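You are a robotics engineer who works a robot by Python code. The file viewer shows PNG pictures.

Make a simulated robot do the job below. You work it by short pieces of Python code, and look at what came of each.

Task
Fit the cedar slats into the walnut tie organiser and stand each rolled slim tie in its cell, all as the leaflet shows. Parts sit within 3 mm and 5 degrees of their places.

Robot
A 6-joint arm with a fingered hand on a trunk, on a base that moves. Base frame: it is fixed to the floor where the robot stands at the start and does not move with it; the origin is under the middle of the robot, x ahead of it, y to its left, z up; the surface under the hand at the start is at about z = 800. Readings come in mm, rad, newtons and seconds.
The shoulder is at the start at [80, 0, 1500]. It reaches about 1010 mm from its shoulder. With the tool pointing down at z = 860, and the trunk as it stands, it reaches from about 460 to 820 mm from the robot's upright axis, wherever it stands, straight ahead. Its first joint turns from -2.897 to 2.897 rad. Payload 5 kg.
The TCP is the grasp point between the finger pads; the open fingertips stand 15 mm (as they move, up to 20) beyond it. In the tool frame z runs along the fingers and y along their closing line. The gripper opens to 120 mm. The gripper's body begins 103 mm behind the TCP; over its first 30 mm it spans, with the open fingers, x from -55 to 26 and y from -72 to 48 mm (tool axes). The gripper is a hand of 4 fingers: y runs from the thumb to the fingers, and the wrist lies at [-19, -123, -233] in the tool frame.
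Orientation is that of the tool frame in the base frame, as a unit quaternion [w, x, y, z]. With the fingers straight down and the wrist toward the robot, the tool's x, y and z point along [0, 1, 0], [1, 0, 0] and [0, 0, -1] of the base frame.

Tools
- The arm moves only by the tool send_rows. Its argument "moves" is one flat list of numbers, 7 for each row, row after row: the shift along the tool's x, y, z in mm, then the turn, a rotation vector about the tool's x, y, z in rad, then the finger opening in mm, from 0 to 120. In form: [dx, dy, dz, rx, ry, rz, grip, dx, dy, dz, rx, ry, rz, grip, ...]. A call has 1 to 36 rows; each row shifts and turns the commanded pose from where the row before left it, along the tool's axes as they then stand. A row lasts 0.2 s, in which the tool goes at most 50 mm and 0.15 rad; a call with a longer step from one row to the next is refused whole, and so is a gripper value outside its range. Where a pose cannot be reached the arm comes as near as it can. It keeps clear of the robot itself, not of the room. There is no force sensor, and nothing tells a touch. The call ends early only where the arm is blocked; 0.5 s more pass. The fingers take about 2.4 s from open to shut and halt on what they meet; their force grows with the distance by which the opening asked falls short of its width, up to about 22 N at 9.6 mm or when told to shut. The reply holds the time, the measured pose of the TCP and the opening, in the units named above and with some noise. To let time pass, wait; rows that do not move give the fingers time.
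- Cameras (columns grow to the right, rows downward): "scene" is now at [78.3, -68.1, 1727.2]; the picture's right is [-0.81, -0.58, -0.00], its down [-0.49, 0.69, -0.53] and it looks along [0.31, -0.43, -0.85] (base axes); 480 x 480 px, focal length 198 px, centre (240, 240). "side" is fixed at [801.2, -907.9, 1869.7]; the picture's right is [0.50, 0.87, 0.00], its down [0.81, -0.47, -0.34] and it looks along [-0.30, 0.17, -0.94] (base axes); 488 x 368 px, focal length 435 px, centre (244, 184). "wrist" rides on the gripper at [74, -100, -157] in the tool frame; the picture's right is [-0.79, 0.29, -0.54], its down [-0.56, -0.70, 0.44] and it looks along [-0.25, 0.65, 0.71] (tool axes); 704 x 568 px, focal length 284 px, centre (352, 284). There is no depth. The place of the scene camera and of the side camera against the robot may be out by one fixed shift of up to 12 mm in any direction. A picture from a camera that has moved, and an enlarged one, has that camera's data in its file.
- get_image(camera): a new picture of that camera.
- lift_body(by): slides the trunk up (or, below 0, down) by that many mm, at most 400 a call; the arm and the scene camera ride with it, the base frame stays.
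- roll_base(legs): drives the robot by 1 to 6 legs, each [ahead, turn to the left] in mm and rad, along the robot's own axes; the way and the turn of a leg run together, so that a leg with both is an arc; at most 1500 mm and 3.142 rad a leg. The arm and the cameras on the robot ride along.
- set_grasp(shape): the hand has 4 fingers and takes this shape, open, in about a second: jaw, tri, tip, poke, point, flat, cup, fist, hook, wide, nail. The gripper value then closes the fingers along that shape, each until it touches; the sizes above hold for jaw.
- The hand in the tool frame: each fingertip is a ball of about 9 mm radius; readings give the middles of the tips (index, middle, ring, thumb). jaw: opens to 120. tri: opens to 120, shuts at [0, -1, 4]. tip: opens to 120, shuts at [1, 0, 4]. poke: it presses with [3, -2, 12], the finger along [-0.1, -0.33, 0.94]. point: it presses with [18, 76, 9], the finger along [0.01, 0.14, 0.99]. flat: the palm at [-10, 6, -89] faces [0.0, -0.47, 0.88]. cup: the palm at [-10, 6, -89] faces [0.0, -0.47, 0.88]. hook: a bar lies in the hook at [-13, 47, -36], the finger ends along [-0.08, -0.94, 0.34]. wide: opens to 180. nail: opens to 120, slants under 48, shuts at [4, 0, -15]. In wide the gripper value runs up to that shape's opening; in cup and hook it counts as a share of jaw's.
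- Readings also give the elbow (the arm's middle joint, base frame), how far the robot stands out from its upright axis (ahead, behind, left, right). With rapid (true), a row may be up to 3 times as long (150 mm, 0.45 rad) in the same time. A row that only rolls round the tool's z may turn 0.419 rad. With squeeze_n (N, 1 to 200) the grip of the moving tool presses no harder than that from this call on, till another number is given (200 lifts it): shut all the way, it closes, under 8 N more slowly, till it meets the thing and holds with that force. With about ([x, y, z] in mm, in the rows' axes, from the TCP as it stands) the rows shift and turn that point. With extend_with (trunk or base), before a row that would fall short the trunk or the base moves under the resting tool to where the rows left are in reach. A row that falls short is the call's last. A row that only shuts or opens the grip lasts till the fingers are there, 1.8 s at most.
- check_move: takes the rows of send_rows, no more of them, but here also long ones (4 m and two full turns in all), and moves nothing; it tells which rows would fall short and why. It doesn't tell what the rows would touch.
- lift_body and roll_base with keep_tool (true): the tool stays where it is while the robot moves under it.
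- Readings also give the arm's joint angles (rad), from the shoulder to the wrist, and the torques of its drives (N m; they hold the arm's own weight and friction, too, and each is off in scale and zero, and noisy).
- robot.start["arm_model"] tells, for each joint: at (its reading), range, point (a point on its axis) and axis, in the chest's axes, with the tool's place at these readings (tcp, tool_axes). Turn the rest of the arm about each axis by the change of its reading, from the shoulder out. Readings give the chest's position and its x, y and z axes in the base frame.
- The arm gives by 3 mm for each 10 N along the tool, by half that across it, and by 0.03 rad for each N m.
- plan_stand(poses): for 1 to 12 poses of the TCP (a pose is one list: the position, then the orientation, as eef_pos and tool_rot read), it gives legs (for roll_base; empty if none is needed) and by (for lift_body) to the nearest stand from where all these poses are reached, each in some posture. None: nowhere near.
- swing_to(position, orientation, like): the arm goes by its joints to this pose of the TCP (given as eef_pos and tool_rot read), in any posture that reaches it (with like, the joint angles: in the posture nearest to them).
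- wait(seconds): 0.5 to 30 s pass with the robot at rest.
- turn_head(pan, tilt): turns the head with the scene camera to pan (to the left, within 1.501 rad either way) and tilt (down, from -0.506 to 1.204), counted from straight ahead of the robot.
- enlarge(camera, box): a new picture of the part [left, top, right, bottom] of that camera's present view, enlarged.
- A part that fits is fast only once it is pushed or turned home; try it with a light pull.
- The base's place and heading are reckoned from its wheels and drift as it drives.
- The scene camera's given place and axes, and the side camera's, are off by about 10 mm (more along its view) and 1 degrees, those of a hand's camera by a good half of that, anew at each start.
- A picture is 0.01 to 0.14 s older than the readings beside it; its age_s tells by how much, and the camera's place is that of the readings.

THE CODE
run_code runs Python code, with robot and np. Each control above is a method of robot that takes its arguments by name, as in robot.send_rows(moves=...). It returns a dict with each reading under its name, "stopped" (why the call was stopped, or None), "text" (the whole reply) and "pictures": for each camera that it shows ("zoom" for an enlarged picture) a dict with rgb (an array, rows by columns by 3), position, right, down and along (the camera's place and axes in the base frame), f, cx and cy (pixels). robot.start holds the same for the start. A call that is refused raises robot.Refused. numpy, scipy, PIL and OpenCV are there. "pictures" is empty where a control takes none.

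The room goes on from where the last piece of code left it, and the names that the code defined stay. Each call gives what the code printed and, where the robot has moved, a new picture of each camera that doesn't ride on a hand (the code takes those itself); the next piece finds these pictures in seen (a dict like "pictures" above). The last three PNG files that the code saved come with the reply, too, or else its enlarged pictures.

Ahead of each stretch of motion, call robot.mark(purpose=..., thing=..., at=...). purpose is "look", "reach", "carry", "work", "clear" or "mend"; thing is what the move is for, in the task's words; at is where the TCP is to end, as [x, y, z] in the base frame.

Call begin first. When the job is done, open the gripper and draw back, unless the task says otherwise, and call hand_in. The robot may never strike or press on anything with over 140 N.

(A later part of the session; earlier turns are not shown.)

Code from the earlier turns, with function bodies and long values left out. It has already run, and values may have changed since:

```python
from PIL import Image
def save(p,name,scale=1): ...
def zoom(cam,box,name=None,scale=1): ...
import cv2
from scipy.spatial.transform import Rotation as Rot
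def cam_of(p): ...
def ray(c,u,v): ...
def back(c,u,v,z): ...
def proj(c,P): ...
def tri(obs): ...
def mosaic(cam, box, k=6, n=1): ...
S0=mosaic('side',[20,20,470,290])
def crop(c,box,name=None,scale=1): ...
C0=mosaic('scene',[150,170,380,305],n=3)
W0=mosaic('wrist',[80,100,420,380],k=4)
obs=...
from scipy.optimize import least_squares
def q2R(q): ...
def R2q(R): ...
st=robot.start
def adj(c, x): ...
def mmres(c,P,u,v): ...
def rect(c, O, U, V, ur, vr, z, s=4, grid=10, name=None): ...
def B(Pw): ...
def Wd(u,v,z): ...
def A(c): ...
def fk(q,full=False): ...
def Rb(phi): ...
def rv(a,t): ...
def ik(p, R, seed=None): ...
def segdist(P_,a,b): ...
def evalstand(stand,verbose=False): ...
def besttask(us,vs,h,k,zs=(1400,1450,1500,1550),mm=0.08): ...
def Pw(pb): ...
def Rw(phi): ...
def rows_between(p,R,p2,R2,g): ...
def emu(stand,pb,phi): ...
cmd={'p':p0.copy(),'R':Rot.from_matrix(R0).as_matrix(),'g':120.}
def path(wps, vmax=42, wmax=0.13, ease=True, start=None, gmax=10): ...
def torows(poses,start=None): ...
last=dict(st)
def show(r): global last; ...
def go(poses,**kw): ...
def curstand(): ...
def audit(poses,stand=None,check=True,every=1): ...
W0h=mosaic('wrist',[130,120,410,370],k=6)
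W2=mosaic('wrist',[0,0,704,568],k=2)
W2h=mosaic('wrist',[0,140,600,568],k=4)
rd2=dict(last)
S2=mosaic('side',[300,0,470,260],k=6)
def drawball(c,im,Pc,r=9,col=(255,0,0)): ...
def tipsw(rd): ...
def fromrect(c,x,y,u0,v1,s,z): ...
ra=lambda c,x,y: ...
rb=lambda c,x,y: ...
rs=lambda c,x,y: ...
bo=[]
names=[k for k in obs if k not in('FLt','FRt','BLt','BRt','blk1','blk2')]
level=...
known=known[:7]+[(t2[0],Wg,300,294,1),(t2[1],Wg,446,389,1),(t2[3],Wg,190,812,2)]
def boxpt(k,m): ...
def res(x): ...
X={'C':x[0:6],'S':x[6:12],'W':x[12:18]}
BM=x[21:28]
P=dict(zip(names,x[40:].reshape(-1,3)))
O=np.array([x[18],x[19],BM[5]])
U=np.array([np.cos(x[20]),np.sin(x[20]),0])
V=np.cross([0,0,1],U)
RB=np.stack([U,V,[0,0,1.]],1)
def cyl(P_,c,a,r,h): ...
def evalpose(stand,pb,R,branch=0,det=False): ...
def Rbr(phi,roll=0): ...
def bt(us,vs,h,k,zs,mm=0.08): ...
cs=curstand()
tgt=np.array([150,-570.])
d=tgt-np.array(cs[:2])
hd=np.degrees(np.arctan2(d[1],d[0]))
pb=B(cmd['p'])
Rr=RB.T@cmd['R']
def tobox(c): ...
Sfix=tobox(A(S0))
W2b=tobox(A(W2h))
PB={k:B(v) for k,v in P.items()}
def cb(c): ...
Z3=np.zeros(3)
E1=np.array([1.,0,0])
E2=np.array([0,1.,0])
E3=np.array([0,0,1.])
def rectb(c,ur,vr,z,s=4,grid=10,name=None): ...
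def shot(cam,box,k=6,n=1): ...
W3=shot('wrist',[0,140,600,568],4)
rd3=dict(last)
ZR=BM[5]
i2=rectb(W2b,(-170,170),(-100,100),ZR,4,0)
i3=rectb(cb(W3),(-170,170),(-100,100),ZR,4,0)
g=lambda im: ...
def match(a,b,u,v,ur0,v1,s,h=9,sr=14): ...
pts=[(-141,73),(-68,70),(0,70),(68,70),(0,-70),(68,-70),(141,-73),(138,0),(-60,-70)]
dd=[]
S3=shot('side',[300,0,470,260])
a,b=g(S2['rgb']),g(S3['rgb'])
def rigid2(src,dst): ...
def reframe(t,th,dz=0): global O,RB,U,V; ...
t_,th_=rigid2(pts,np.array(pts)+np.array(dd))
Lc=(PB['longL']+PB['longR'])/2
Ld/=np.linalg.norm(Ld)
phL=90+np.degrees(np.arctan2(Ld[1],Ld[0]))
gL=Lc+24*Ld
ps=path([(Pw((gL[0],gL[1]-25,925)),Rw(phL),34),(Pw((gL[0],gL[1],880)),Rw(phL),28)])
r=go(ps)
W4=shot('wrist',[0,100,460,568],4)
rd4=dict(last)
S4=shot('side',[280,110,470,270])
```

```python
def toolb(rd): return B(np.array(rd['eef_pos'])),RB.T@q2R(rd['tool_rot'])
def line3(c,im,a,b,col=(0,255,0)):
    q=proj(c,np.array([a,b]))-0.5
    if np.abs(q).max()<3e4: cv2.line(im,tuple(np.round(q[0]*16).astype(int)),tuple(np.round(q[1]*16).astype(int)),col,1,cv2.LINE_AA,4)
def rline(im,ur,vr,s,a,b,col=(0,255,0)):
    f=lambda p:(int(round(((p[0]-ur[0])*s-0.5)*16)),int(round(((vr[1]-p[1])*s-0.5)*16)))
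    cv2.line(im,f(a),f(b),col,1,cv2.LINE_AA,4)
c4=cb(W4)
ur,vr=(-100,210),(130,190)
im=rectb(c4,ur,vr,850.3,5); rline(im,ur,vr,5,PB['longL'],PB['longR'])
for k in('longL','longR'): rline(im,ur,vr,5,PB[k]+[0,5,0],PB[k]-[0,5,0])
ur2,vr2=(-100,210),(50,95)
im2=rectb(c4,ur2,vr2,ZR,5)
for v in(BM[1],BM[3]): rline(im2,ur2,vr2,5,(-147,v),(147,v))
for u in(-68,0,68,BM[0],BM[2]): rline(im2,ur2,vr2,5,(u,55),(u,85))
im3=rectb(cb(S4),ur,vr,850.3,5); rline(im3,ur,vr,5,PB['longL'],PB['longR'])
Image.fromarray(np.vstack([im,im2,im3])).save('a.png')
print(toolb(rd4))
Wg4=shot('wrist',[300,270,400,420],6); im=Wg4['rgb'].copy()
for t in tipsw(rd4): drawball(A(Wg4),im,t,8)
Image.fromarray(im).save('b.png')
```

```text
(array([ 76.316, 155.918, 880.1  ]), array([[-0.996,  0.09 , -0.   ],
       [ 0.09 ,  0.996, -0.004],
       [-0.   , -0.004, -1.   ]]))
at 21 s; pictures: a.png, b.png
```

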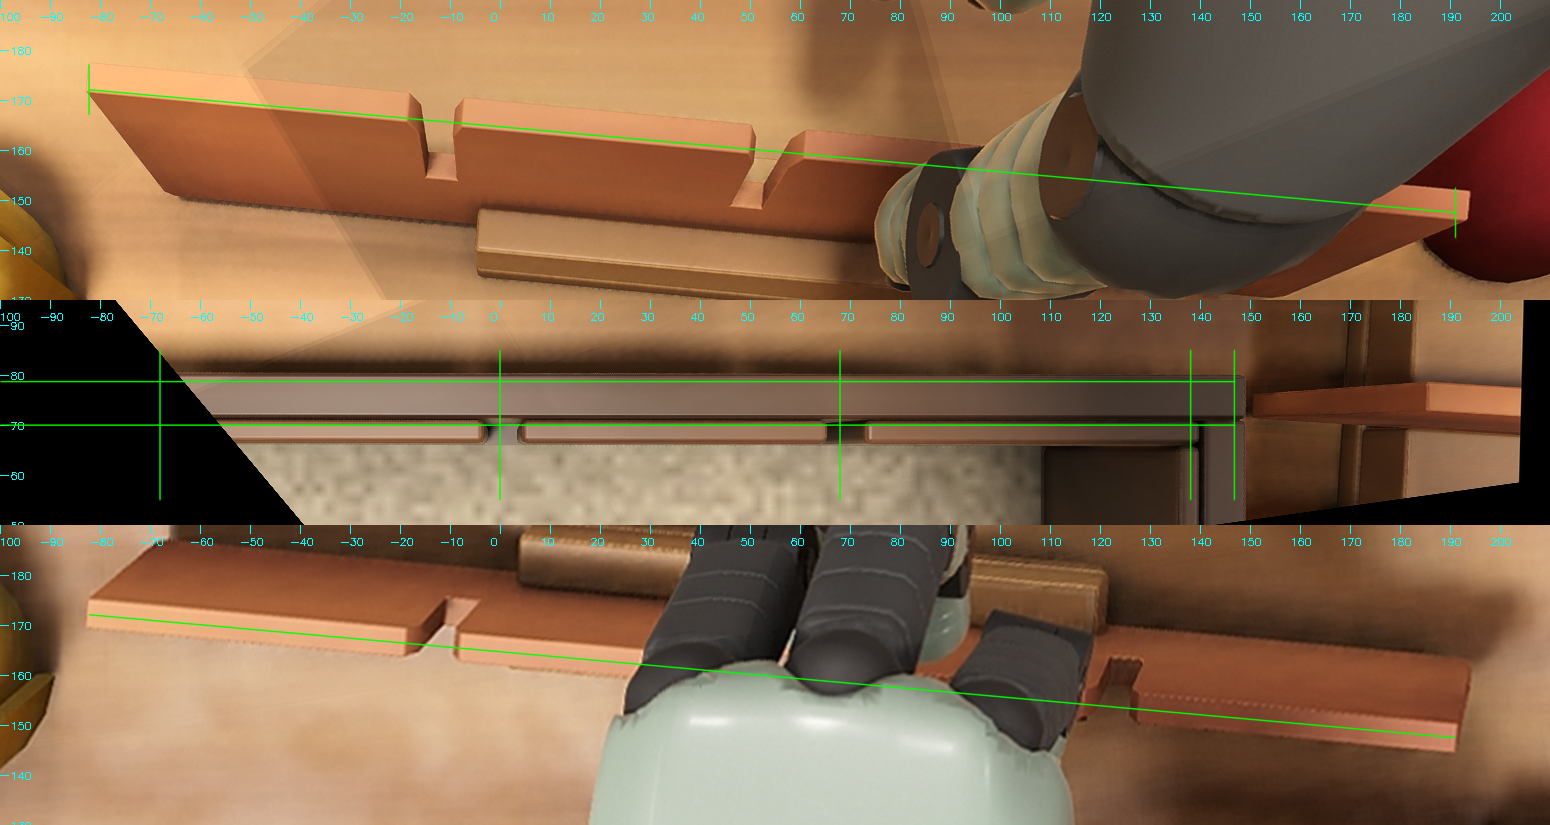

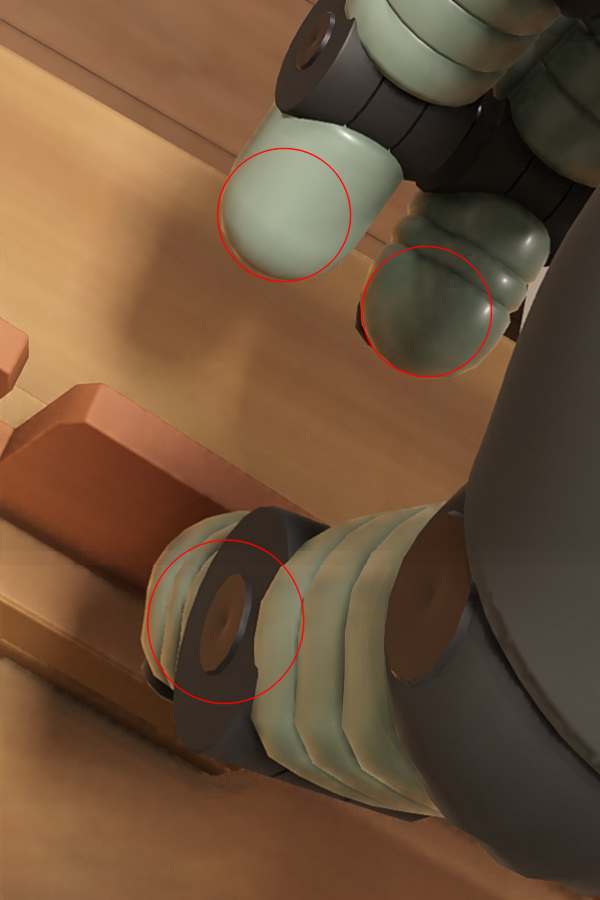

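```python
def fr(c,x,y,u0,v1,s,z,cc=None):
    q=proj(cc or cb(c),np.array([u0+x/s,v1-y/s,z])); return (c,q[0],q[1])
OB=[]  # (name, cam, u, v, sigma)
for k,c,u,v in bo: OB.append((k,c,u,v,0.5 if c['id']=='C' else 0.25))
for k in names:
    for c,u,v in obs[k]: OB.append((k,c,u,v,0.35 if (k[0] in 'ls' and c['id']!='C') else 0.8))
for c in (W0,W0h): c['view']='w0'
for c in (W2,W2h): c['view']='w2'
W3['view']='w3';W4['view']='w4'
FRAME={'w0':0,'w2':0,'w3':1,'w4':1}
for k,(x_,y_) in dict(longL=(89,78),longR=(1469,205)).items(): OB.append((k,)+fr(W4,x_,y_,-100,190,5,850.3)+(0.25,))
for k,(x_,y_) in dict(b2=(502.5,132.5),b3=(845.5,133),BR=(1245,75),iBR=(1202,119)).items(): OB.append((k,)+fr(W4,x_,y_,-100,95,5,ZR)+(0.25,))
# view 3 through its match with view 2
Osave=(O.copy(),U.copy(),V.copy(),RB.copy())
reframe([0,0],-th_); reframe(-t_,0); c3old=cb(W3); Oold,Uold=O.copy(),U.copy(); O,U,V,RB=Osave
for k in('BL','b1','b2','b3','f2','f3','FR','r'):
    m_=boxpt(k,BM); j=np.argmin(np.linalg.norm(np.array(pts)-m_[:2],axis=1))
    o=[o for o in OB if o[0]==k and o[1] is W2h][0]; p_=back(W2b,o[2],o[3],ZR)+np.r_[dd[j],0]
    q=proj(c3old,p_); OB.append((k,W3,q[0],q[1],0.25))
def tipsT(c,rd,obs_):  # fingertip observations in the hand camera
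    return [(T,c,u,v,s) for T,(u,v,s) in zip([tipsw(rd)[i] for i in(0,1,3)],obs_)]
known=known[:10]+tipsT(Wg4,rd4,[(286,214,0.8),(430,311,0.8),(222,600,2)])
FR=[np.r_[Oold[:2],np.arctan2(Uold[1],Uold[0])],np.r_[O[:2],np.arctan2(U[1],U[0])]]
BOXN=set('BL BR FL FR iBL iBR iFL iFR b1 b2 b3 f1 f2 f3 l r zBL zBR zFL zFR'.split())
def bundle():
    global X,BM,PB,FR,Sfix,VE,ZR
    vs=list(FRAME); nm=list(PB); nf=len(FR)
    def un(x):
        i=18; m=x[i:i+7]; i+=7; F=x[i:i+3*nf].reshape(-1,3); i+=3*nf; ve=dict(zip(vs,x[i:i+6*len(vs)].reshape(-1,6))); i+=6*len(vs)
        return {'C':x[0:6],'S':x[6:12],'W':x[12:18]},m,F,ve,dict(zip(nm,x[i:].reshape(-1,3)))
    def res(x):
        X_,m,F,ve,P_=un(x); r=[]; cache={}
        Rz=[rv(E3,f[2]) for f in F]
        def AA(c):
            if id(c) not in cache: cache[id(c)]=adj(c,X_[c['id']]+(ve[c['view']] if 'view' in c else 0))
            return cache[id(c)]
        for k,c,u,v,sg in OB:
            f=FRAME.get(c.get('view'),0); p=boxpt(k,m) if k in BOXN else P_[k]
            r+=list(mmres(AA(c),Rz[f]@p+[F[f][0],F[f][1],0],u,v)/sg)
        for T,c,u,v,s in known: r+=list(mmres(AA(c),T,u,v)/s)
        for L in level:
            z=np.array([P_[k][2] for k in L]); r+=list((z-z.mean())/0.4)
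        r+=list(X_['C']/[10,10,12,.015,.015,.015])+list(X_['S']/[10,10,12,.015,.015,.015])+list(X_['W']/[4,4,6,.008,.008,.008])
        for v in ve.values(): r+=list(v/[.4,.4,.4,.0013,.0013,.0013])
        return np.array(r)
    x0=np.r_[X['C'],X['S'],X['W'],BM,np.ravel(FR),np.zeros(6*len(vs)),np.concatenate([PB[k] for k in nm])]
    s=least_squares(res,x0,loss='soft_l1',x_scale='jac'); sd=np.sqrt(np.diag(np.linalg.inv(s.jac.T@s.jac)))
    X,BM,F,VE,PB=un(s.x); FR=list(F); ZR=BM[5]
    print('rms',np.sqrt(np.mean(res(s.x)**2)),'W',X['W'],'+-',sd[12:18],'\nbox',BM,sd[18:25],'\n',F)
    for k in VE: print(k,VE[k])
    setframe(0); Sfix=tobox(A(S0)); setframe(len(FR)-1)
def setframe(i):
    global O,U,V,RB
    f=FR[i]; O=np.array([f[0],f[1],0]);U=np.array([np.cos(f[2]),np.sin(f[2]),0]);V=np.cross(E3,U);RB=np.stack([U,V,E3],1)
bundle()
for k in PB: print(k,PB[k].round(1))
print(toolb(rd4))
for T,c,u,v,s_ in known: print(mmres(A(c),T,u,v))
```

```text
rms 0.5677023329695994 W [ 1.97   4.787  9.064  0.003 -0.005  0.002] +- [0.522 0.625 1.681 0.002 0.002 0.002] 
box [146.706  78.631 137.982  69.883  67.883 856.183 813.11 ] [0.343 0.196 0.315 0.159 0.167 1.137 1.187] 
 [[ 603.087 -421.649   -2.244]
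 [ 599.818 -427.248   -2.249]]
w0 [ 0.19  -0.221 -0.173 -0.    -0.    -0.   ]
w2 [ 0.397  0.009 -0.461  0.     0.001  0.   ]
w3 [-0.008 -0.027  0.854  0.     0.     0.   ]
w4 [-0.598  0.461  0.088 -0.    -0.001  0.   ]
FRb [146.9 -75.6 800.5]
tabFL [-208.1 -291.9  800.3]
tabBL [-208.5  235.3  800.4]
longL [-82.  172.  850.8]
longR [191.  147.2 850.6]
yellow [-133.8  146.1  860.1]
purple [-140.6 -220.2  860.2]
blue [ 197.7 -194.6  860.1]
orange [219.1 -53.3 860.4]
red [251.5 175.1 860.1]
s1L [187.   41.  850.6]
s2L [189.   75.1 850.6]
s3L [191.1 108.9 850.6]
s3R [329.  100.8 850.7]
blk3 [  70.6 -219.8  964.9]
blk4 [  -9.4 -220.1  965.1]
s1R [324.9  32.8 850.7]
s2R [327.   66.8 850.7]
(array([ 75.738, 155.03 , 880.1  ]), array([[-0.996,  0.089, -0.   ],
       [ 0.089,  0.996, -0.004],
       [-0.   , -0.004, -1.   ]]))
[-0.092 -0.934]
[-0.928 -1.022]
[ 1.69  -3.317]
[-3.05 -0.45]
[ 0.134 -1.19 ]
[ 0.159 -1.862]
[2.016 0.356]
[0.407 0.635]
[-0.282  0.718]
[1.566 0.298]
[-0.169 -0.017]
[-0.289 -0.055]
[0.497 2.226]
at 21 s; pictures: none, as the robot has not moved
```

```python
def camR(c): return np.stack([c['right'],c['down'],c['along']],1)
Ms=[(q2R(rd['tool_rot']).T@(c['position']-np.array(rd['eef_pos'])),q2R(rd['tool_rot']).T@camR(c)) for c,rd in((W0,st),(W2h,rd2),(W3,rd3),(W4,rd4))]
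for m in Ms: print(m[0],m[1][:,2])
MOUNT={'position':np.mean([m[0] for m in Ms],0)}; MR=Rot.from_matrix(np.array([m[1] for m in Ms])).mean().as_matrix(); MOUNT.update(right=MR[:,0],down=MR[:,1],along=MR[:,2])
def toolvis(cbox):
    m=adj(MOUNT,X['W']); R=camR(cbox)@camR(m).T; return cbox['position']-R@m['position'],R
c4=tobox(adj(W4,X['W']+VE['w4'])); pv,Rv=toolvis(c4); print(pv,Rot.from_matrix(Rb(phL).T@Rv).as_rotvec())
Lc=(PB['longL']+PB['longR'])/2; Ld=PB['longR']-PB['longL'];Ld[2]=0;LL=np.linalg.norm(Ld); Ld/=LL
phL=90+np.degrees(np.arctan2(Ld[1],Ld[0])); gL=Lc+24*Ld; print(gL,phL,LL)
def sync(pb,Rbx):
    # take the given true pose (box frame) as the present commanded pose
    cmd['p']=Pw(pb); cmd['R']=RB@Rot.from_matrix(Rbx).as_matrix()
sync(pv,Rot.from_matrix([Rv,Rb(phL)]).mean().as_matrix())
ps=path([(Pw((gL[0],gL[1],866)),Rw(phL),25),(Pw((gL[0],gL[1],843)),Rw(phL),20)],vmax=14)
audit(ps,check=False)
r=go(ps)
W5=shot('wrist',[60,170,460,480],4); rd5=dict(last); save(W5,'a.png',0.9)
c5=cb(W5); ur,vr=(-100,210),(130,190)
im=rectb(c5,ur,vr,850.7,5); rline(im,ur,vr,5,PB['longL'],PB['longR']); Image.fromarray(im).save('b.png')
```

```text
[  72.82  -100.719 -157.161] [-0.252  0.653  0.714]
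[  73.499  -99.688 -157.343] [-0.251  0.653  0.715]
[  73.821 -100.627 -158.316] [-0.25   0.653  0.715]
[  73.782 -100.485 -157.873] [-0.251  0.654  0.713]
[ 75.124 154.639 879.735] [ 0.004  0.    -0.001]
[ 78.385 157.422 850.677] 84.80277084478483 274.139020970774
(array([ 77., 156., 874.]), (array([-0.74,  0.42,  0.  ,  1.15, -0.2 , -0.95,  0.34]), 102))
(array([ 78., 157., 860.]), (array([-0.73,  0.43,  0.  ,  1.1 , -0.21, -0.91,  0.35]), 99))
(array([ 78., 157., 847.]), (array([-0.73,  0.44,  0.  ,  1.04, -0.22, -0.87,  0.36]), 94))
(array([ 78., 157., 843.]), (array([-0.73,  0.44,  0.  ,  1.03, -0.22, -0.85,  0.37]), 93))
t 22.7 stopped None box [ 79.7 161.1 843.3] err(box) [1.35 3.65 0.3 ] rot err [ 0.002 -0.001  0.002] w 20.2 
 q [-0.731, 0.447, 0.0, 1.021, -0.216, -0.852, 0.361] chest [66.3, -183.8, 1500.8] 
 tips [[11.0, 19.2, 5.7], [-10.9, 18.9, 4.3], [-33.4, -8.1, -66.2], [0.2, -20.1, 3.8]]
at 23 s; pictures: scene, side, a.png, b.png
```

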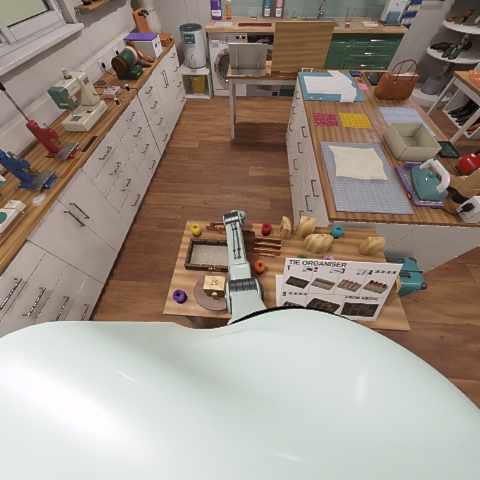

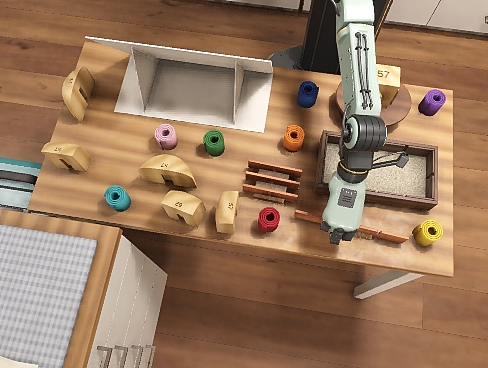

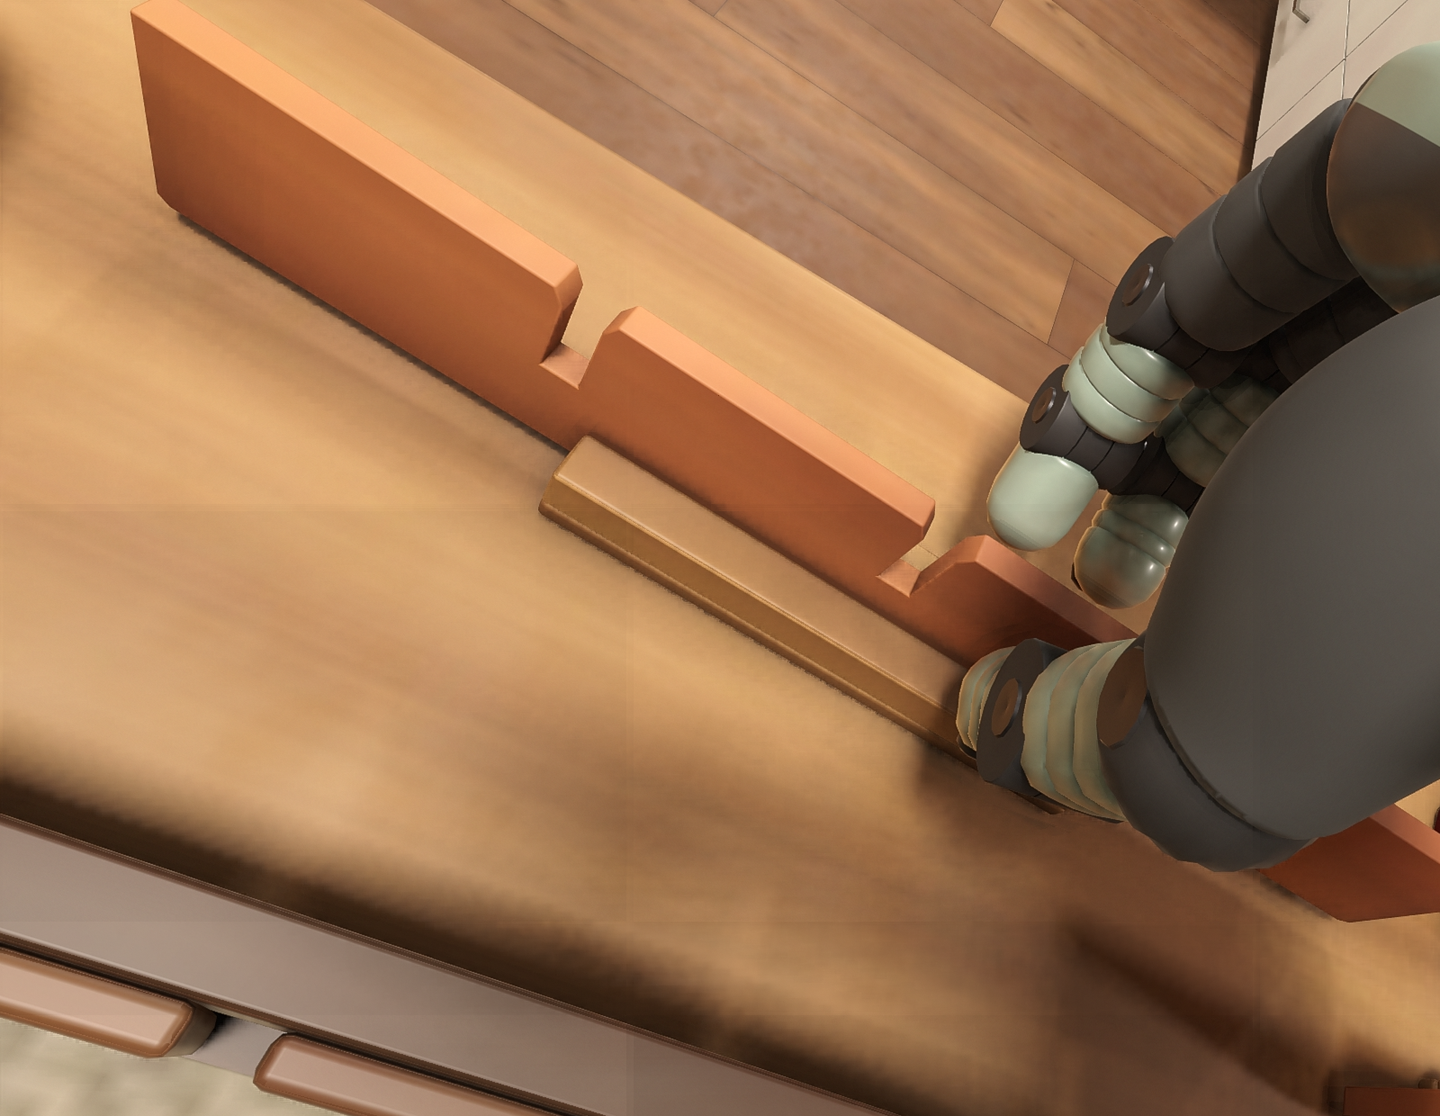

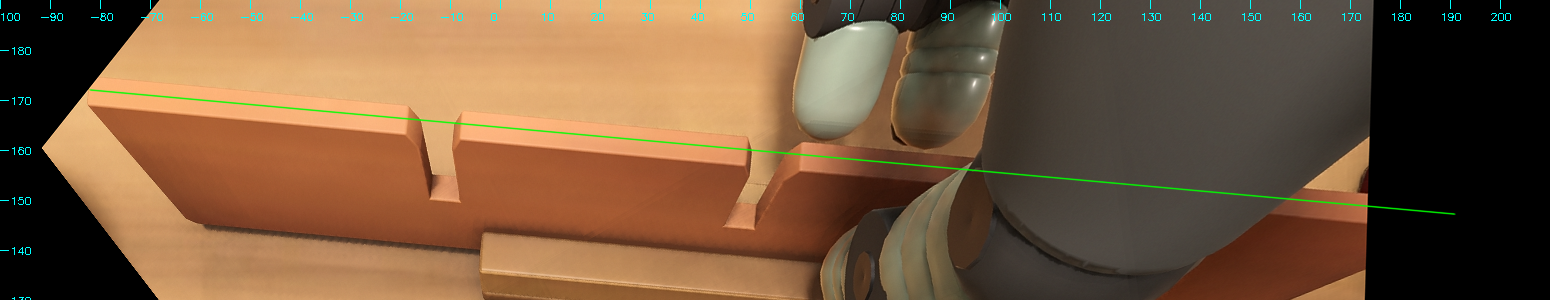

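```python
sync(*toolb(last))
r=go([(Pw((gL[0]+0.5,gL[1]+0.1,843)),Rw(phL),15)])
W5=shot('wrist',[60,170,460,480],3); rd5=dict(last)
c5=cb(W5); ur,vr=(-100,210),(130,190)
im=rectb(c5,ur,vr,850.7,5); rline(im,ur,vr,5,PB['longL'],PB['longR']); Image.fromarray(im).save('b.png')
print(toolvis(c5)[0])
```

```text
t 23.3 stopped None box [ 79.8 155.5 843. ] err(box) [ 0.96 -2.01  0.  ] rot err [ 0.002 -0.001  0.002] w 18.7 
 q [-0.731, 0.435, 0.0, 1.038, -0.216, -0.857, 0.361] chest [66.1, -183.6, 1500.8] 
 tips [[10.1, 16.2, 3.8], [-11.6, 17.7, 4.0], [-33.4, -8.1, -66.2], [-0.1, -16.6, 3.5]]
[ 81.12  156.316 843.499]
at 23 s; pictures: scene, side, b.png
```

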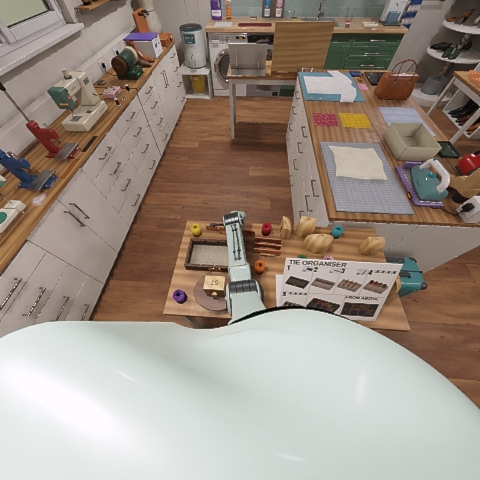

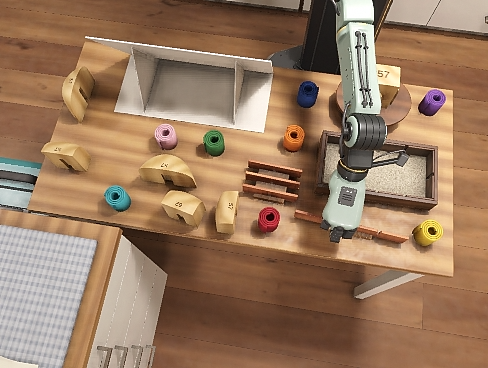

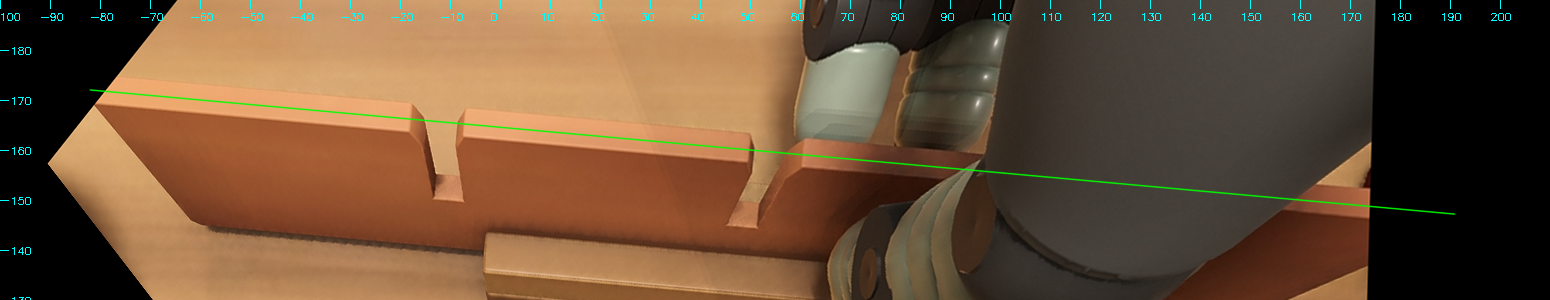

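```python
for i in range(3):
    c=cam_of(robot.get_image(camera='wrist')['pictures']['wrist']); c['id']='W'; print(toolvis(cb(c))[0],Rot.from_matrix(Rb(phL).T@toolvis(cb(c))[1]).as_rotvec())
W5=shot('wrist',[60,170,460,480],4)
c5=cb(W5); ur,vr=(-100,210),(130,190)
im=rectb(c5,ur,vr,850.7,5); rline(im,ur,vr,5,PB['longL'],PB['longR']); Image.fromarray(im).save('b.png')
print(robot.check_move(moves=[0,0,0,0,0,0,15])['text'])
r=robot.check_move(moves=[0,0,0,0,0,0,15]); print(r.keys())
```

```text
[ 81.12  156.316 843.499] [ 0.    -0.003 -0.004]
[ 81.12  156.316 843.499] [ 0.    -0.003 -0.004]
[ 81.12  156.316 843.499] [ 0.    -0.003 -0.004]
every row is in reach
fingertips at the last pose, as now bent (base frame): [[692.0, -592.0, 839.0], [677.0, -608.0, 839.0], [643.0, -606.0, 909.0], [660.0, -577.0, 840.0]]
dict_keys(['stopped', 'text', 'every row is in reach', 'fingertips at the last pose, as now bent (base frame)', 'pictures'])
at 23 s; pictures: scene, side, b.png
```

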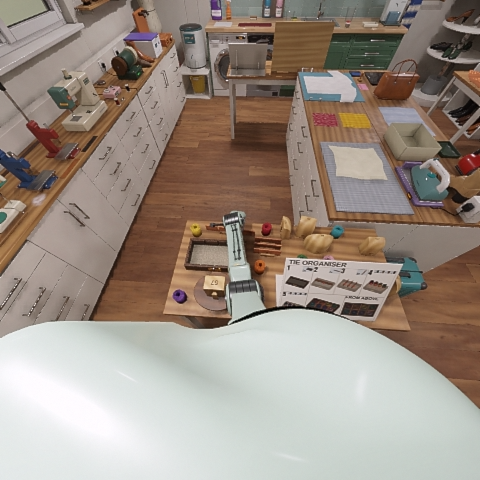

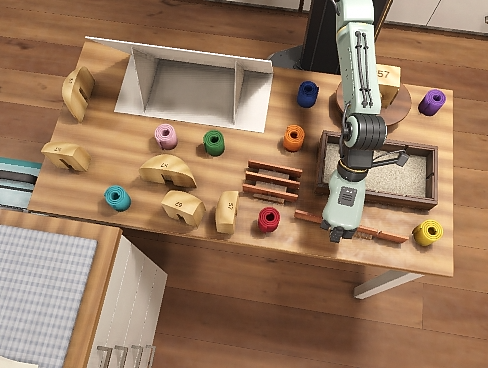

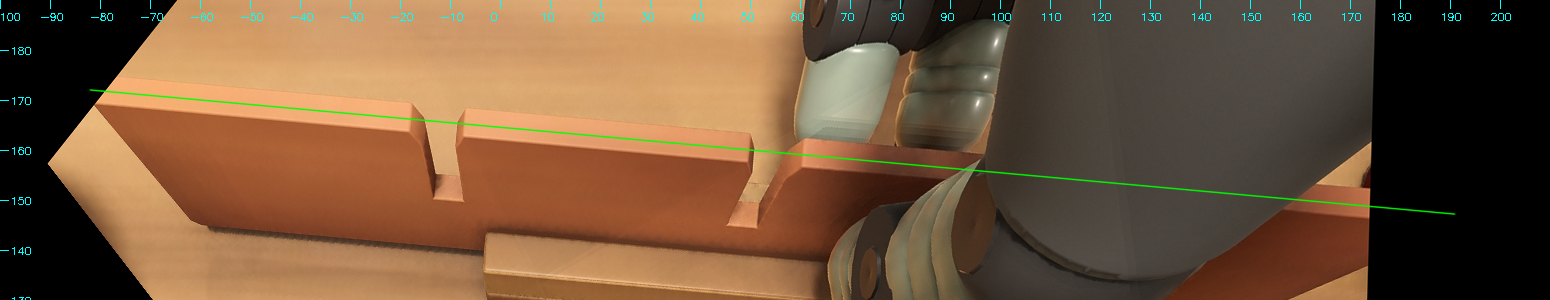

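```python
def campose():
    c=cam_of(robot.get_image(camera='wrist')['pictures']['wrist']); c['id']='W'; return toolvis(cb(c))
cmd['p']=Pw((80.3,156.0,843))
r=go([(Pw((80.2,157.0,843)),Rw(phL),12),(Pw((80.2,157.0,843)),Rw(phL),0)],squeeze_n=15)
print(campose()[0])
W5=shot('wrist',[60,170,460,480],4)
c5=cb(W5); ur,vr=(-100,210),(130,190)
im=rectb(c5,ur,vr,850.7,5); rline(im,ur,vr,5,PB['longL'],PB['longR']); Image.fromarray(im).save('b.png'); save(W5,'a.png',0.8)
```

```text
t 24.6 stopped None box [ 80.4 156.4 842.5] err(box) [ 0.23 -0.63 -0.5 ] rot err [ 0.002 -0.001  0.002] w 2.1 
 q [-0.731, 0.438, 0.0, 1.033, -0.216, -0.855, 0.363] chest [66.3, -183.8, 1500.8] 
 tips [[11.6, 8.9, 5.1], [-10.3, 9.1, 4.7], [-32.7, -8.3, -66.7], [-0.1, -12.9, 2.3]]
[ 81.832 157.138 844.039]
at 25 s; pictures: scene, side, b.png, a.png
```

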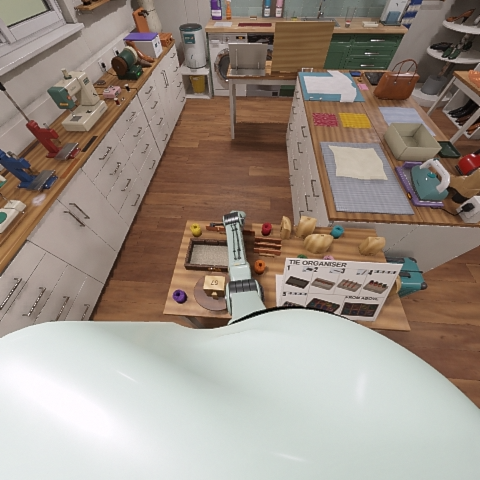

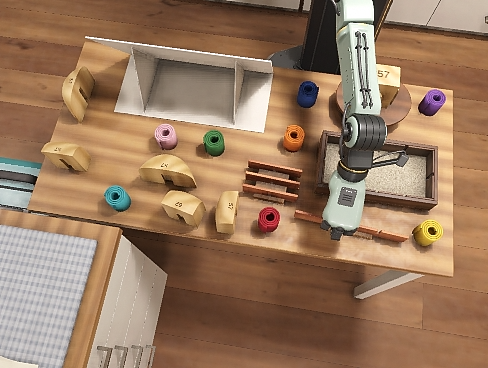

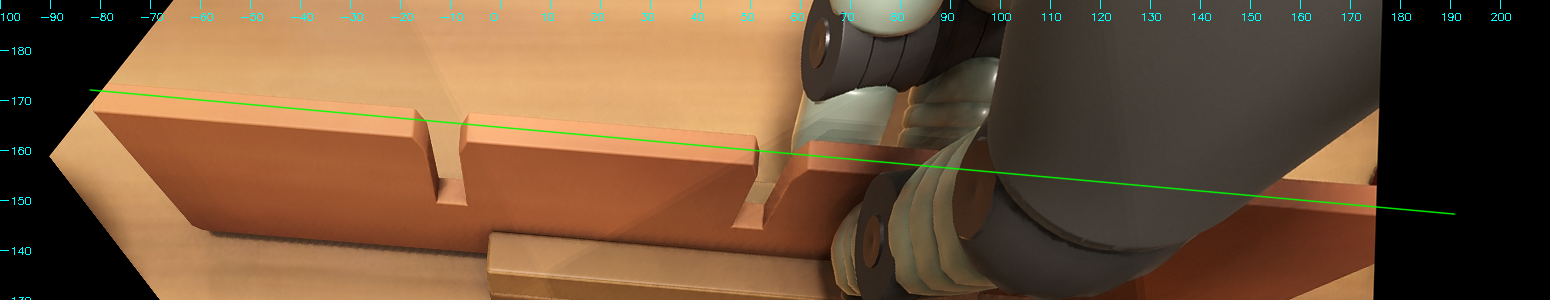

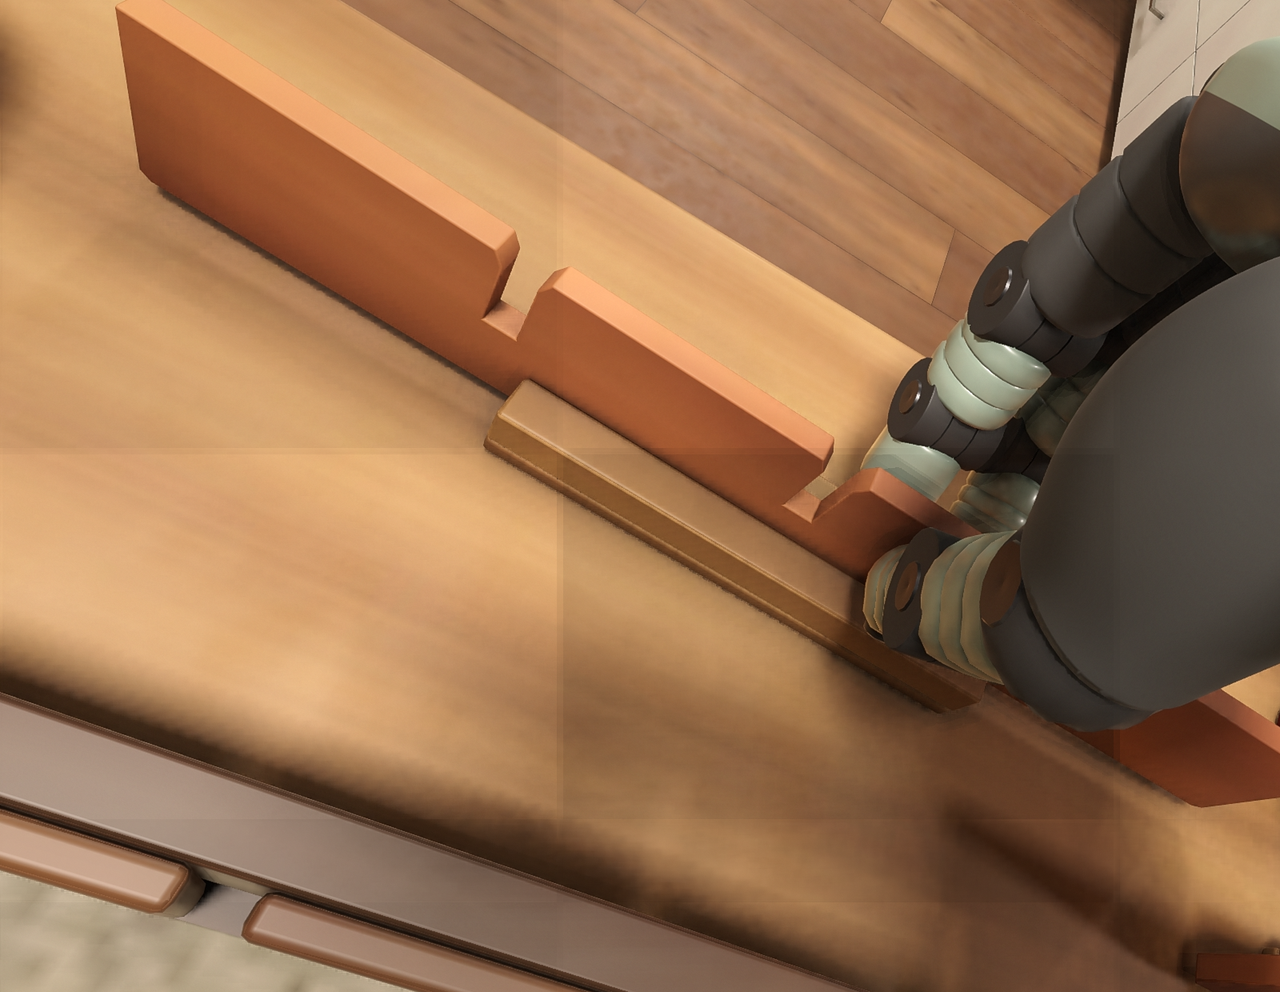

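```python
robot.mark(purpose='carry',thing='long cedar slat',at=[float(x) for x in Pw((25,1.5,848))])
r=go([(Pw((80.2,157.0,z)),Rw(phL),0) for z in (847,855,866,878)])
W6=shot('wrist',[40,150,480,500],4); S6=shot('side',[280,180,430,270]); save(W6,'a.png',0.7); save(S6,'b.png',1.5)
```

```text
t 25.8 stopped None box [ 78.3 156.7 877.5] err(box) [-1.86 -0.26 -0.5 ] rot err [ 0.002 -0.001  0.002] w 1.6 
 q [-0.733, 0.421, 0.0, 1.164, -0.199, -0.965, 0.333] chest [66.0, -183.6, 1500.8] 
 tips [[11.6, 8.9, 5.1], [-11.3, 10.2, 4.2], [-33.2, -6.3, -77.9], [0.5, -9.6, 3.3]]
at 26 s; pictures: scene, side, a.png, b.png
```

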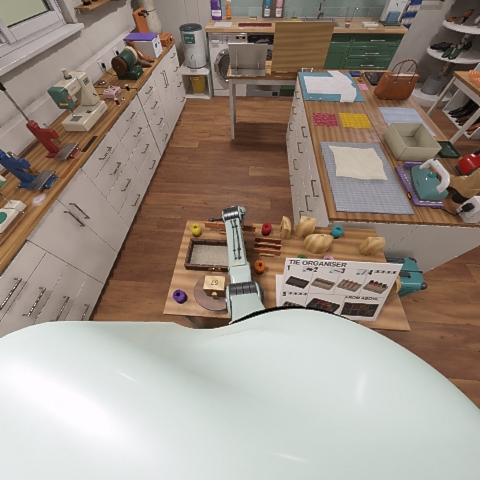

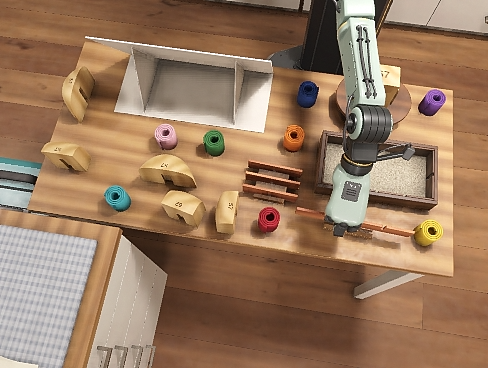

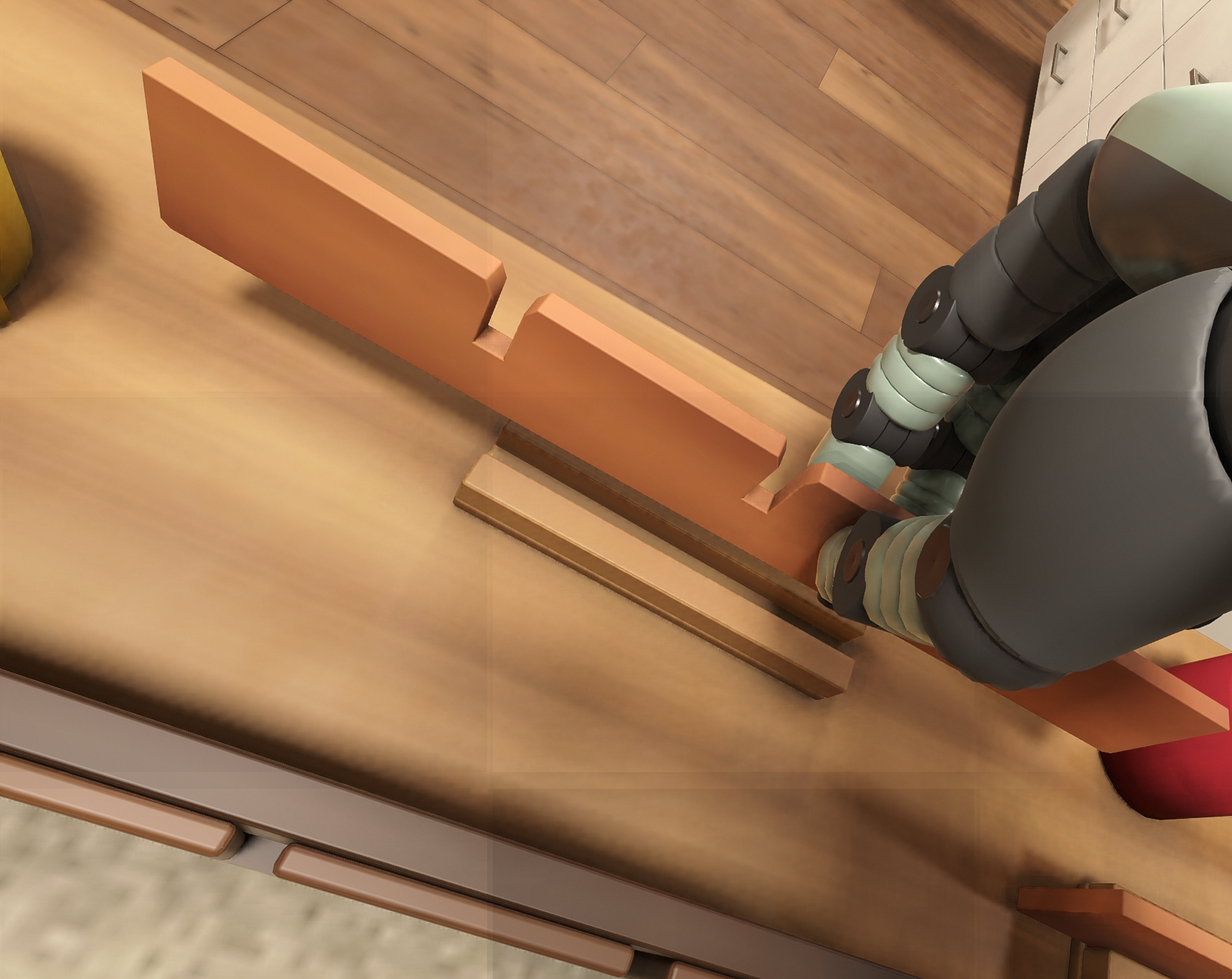

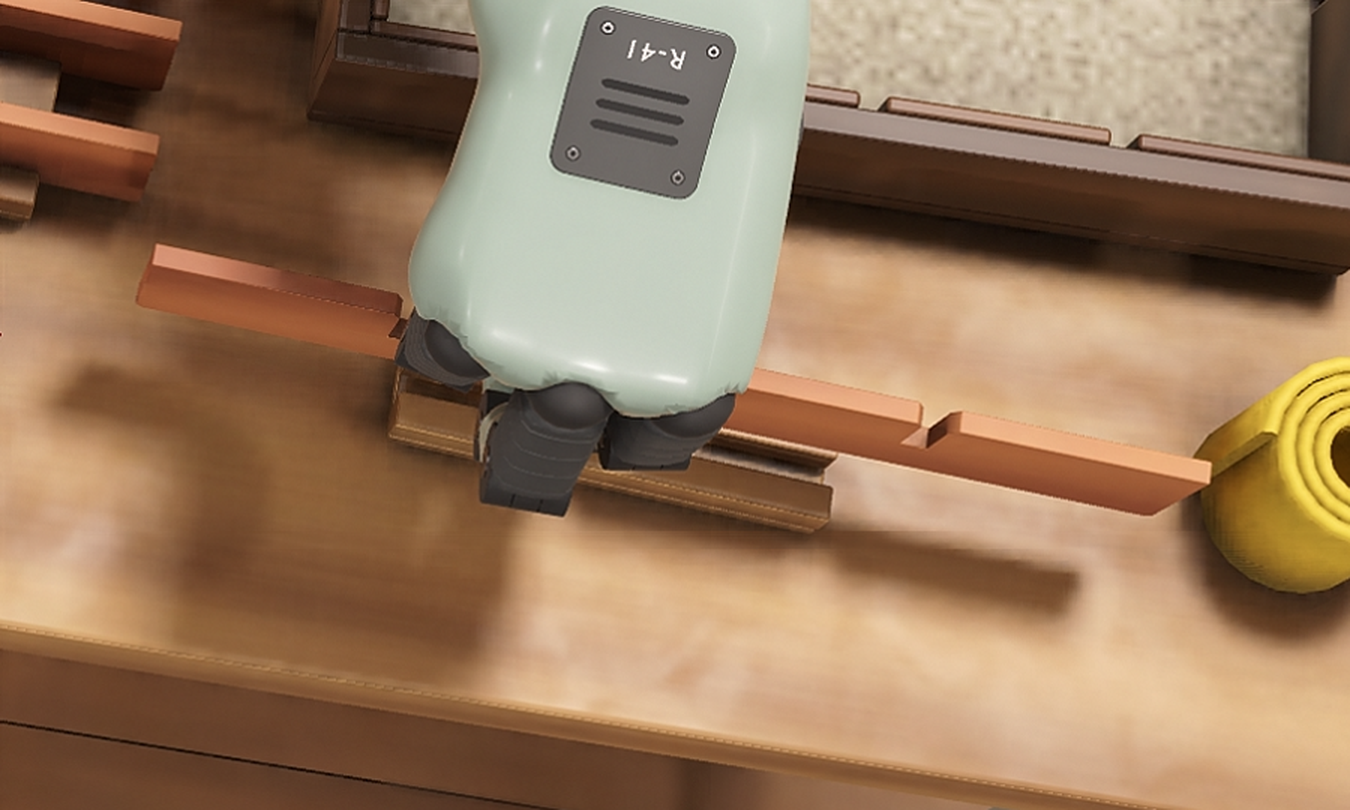

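```python
from scipy.ndimage import map_coordinates
setframe(0); W2b=tobox(adj(W2h,X['W']+VE['w2'])); W0b=tobox(adj(W0h,X['W']+VE['w0'])); S0b=cb(S0); setframe(1)
def samp(im,q): return np.stack([map_coordinates(im[...,i],[q[...,1]-0.5,q[...,0]-0.5],order=1,mode='constant',cval=np.nan) for i in range(3)],-1)
def slat_edges(Lh,t,h,campos,long=True):
    # slat frame: x along, y across, z up, origin at the middle of the top face
    E=[];sy=1 if campos[1]>0 else -1; y=t/2
    spans=[(-Lh+1,-75),(-61,-7),(7,61),(75,Lh-1)] if long else [(-Lh+1,Lh-1)]
    for a,b in spans:
        E+=[((a,y,0),(b,y,0)),((a,-y,0),(b,-y,0))]
    for a,b in ([(-Lh+5,Lh-5)] if long else [(-Lh+5,-8),(8,Lh-5)]): E.append(((a,sy*y,-h),(b,sy*y,-h)))
    for sx in(-1,1):
        E.append(((sx*Lh,-y+.6,0),(sx*Lh,y-.6,0)))
        E.append(((sx*Lh,sy*y,-2),(sx*Lh,sy*y,-h+6)))
        if sx*campos[0]>Lh: E.append(((sx*Lh,-sy*y,-2),(sx*Lh,-sy*y,-h+6)))
    return np.array(E,float)
def isslat(c): return (c[...,0]-c[...,1]>0.27*c[...,0])&(c[...,0]>70)&(c[...,1]>0.38*c[...,0])&(c[...,0]-c[...,2]>45)
def ishand(c): return (c[...,0]-c[...,1]<0.09*c[...,0]+3)&(c[...,0]-c[...,2]<0.12*c[...,0]+8)|(c[...,1]>c[...,0])
def fitslat(cams,p,R,Lh,t=5.4,h=42,long=True,free=False,radii=(3,1.5,0.8,0.6),zmin=None):
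    x=np.r_[np.zeros(6),Lh,t,h]; d0=x[6:].copy()
    ims=[cv2.GaussianBlur(c['rgb'].astype(np.float32),(0,0),0.8) for c in cams]
    def pose(x): return p+x[:3],R@Rot.from_rotvec(x[3:6]).as_matrix()
    for rad in radii:
        M=[]; pp,RR=pose(x)
        for ci,c in enumerate(cams):
            cp=RR.T@(c['position']-pp); E=slat_edges(*x[6:],cp,long)
            for ei,(a,b) in enumerate(E):
                n=max(4,int(np.linalg.norm(b-a)/2)); s=(np.arange(n)+.5)/n
                P3=pp+(a+s[:,None]*(b-a))@RR.T; q=proj(c,P3); d=q[-1]-q[0]; d/=np.linalg.norm(d); nn=np.array([-d[1],d[0]])
                sc=c['f']/((P3-c['position'])@c['along'])
                o=np.linspace(-rad,rad,41); e=np.maximum(0.22,1.0/sc)
                qq=q[:,None]+(o[None,:]*sc[:,None])[...,None]*nn; ee=(e*sc)[:,None,None]*nn
                gr=np.linalg.norm(samp(ims[ci],qq+ee)-samp(ims[ci],qq-ee),axis=-1)
                l,r_=samp(ims[ci],qq+3*ee),samp(ims[ci],qq-3*ee)
                ok=(isslat(l)|isslat(r_))&~ishand(l)&~ishand(r_)
                g2=np.nan_to_num(gr*ok)*np.exp(-0.5*(o/rad)**2); j=g2.argmax(1)
                for i in range(n):
                    if 0<j[i]<40 and g2[i,j[i]]>9 and (zmin is None or P3[i,2]>zmin): M.append((ci,ei,s[i],qq[i,j[i]],nn,sc[i],cp))
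        byc=[[m for m in M if m[0]==ci] for ci in range(len(cams))]
        arr=[(np.array([m[1] for m in b]),np.array([m[2] for m in b]),np.array([m[3] for m in b]),np.array([m[4] for m in b]),np.array([m[5] for m in b]),b[0][6]) if b else None for b in byc]
        def res(x):
            pp,RR=pose(x); r=[]
            for c,a_ in zip(cams,arr):
                if a_ is None: continue
                ei,s,q,nn,sc,cp=a_; E=slat_edges(*x[6:],cp,long)[ei]
                P3=pp+(E[:,0]+s[:,None]*(E[:,1]-E[:,0]))@RR.T
                r.append(((proj(c,P3)-q)*nn).sum(1)/sc/0.25)
            r.append(x[:6]/[5,5,5,.05,.03,.03]); r.append((x[6:]-d0)/(2 if free else 0.005))
            return np.concatenate(r)
        s_=least_squares(res,x,loss='cauchy',x_scale='jac'); x=s_.x
    pp,RR=pose(x); rr=res(x)[:-9]
    print('n',[len(b) for b in byc],'med res',np.median(np.abs(rr))*0.25,'dims',x[6:])
    return pp,RR,x[6:]
def drawslat(c,p,R,dims,long=True,col=(0,255,0)):
    im=c['rgb'].copy()
    for a,b in slat_edges(*dims,R.T@(c['position']-p),long): line3(c,im,p+R@a,p+R@b,col)
    return im
def report(p,R,dims):
    Lh,t,h=dims
    print('top mid',p.round(2),'axis',R[:,0].round(4),'up',R[:,2].round(4))
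    for sx in(-1,1): print(' end',sx,'top',(p+R@[sx*Lh,0,0]).round(2),'bottom',(p+R@[sx*Lh,0,-h]).round(2))
# in the holder first, for the sizes
Rs=np.stack([Ld,np.cross(E3,Ld),E3],1)
p_,R_,dimL=fitslat([S0b,W2b,W0b,c4],Lc,Rs,137.1,free=True); report(p_,R_,dimL)
c6=cb(W6); s6=cb(S6)
pL,RL,d_=fitslat([c6,s6],Lc+[0,0,35],Rs,*dimL,radii=(5,3,1.5,0.8,0.6)); report(pL,RL,d_)
Image.fromarray(drawslat(c6,pL,RL,d_)).resize((1232,980)).save('a.png'); Image.fromarray(drawslat(s6,pL,RL,d_)).resize((1350,810)).save('b.png')
print(toolvis(c6))
```

```text
n [361, 312, 256, 206] med res 0.06867856142238854 dims [137.371   5.91   43.189]
top mid [ 54.34 159.57 850.57] axis [ 0.996 -0.091  0.   ] up [-0.001 -0.005  1.   ]
 end -1 top [-82.45 172.14 850.52] bottom [-82.41 172.35 807.33]
 end 1 top [191.14 146.99 850.63] bottom [191.17 147.2  807.44]
n [299, 134] med res 0.1284753329765097 dims [137.371   5.913  43.19 ]
top mid [ 54.73 160.92 882.07] axis [ 0.997 -0.07   0.031] up [-0.027  0.059  0.998]
 end -1 top [-82.23 170.6  877.81] bottom [-81.07 168.06 834.71]
 end 1 top [191.7  151.24 886.33] bottom [192.86 148.7  843.23]
(array([ 80.457, 155.451, 879.174]), array([[-0.996,  0.088,  0.004],
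       [ 0.088,  0.996, -0.   ],
       [-0.004, -0.   , -1.   ]]))
at 26 s; pictures: a.png, b.png
```

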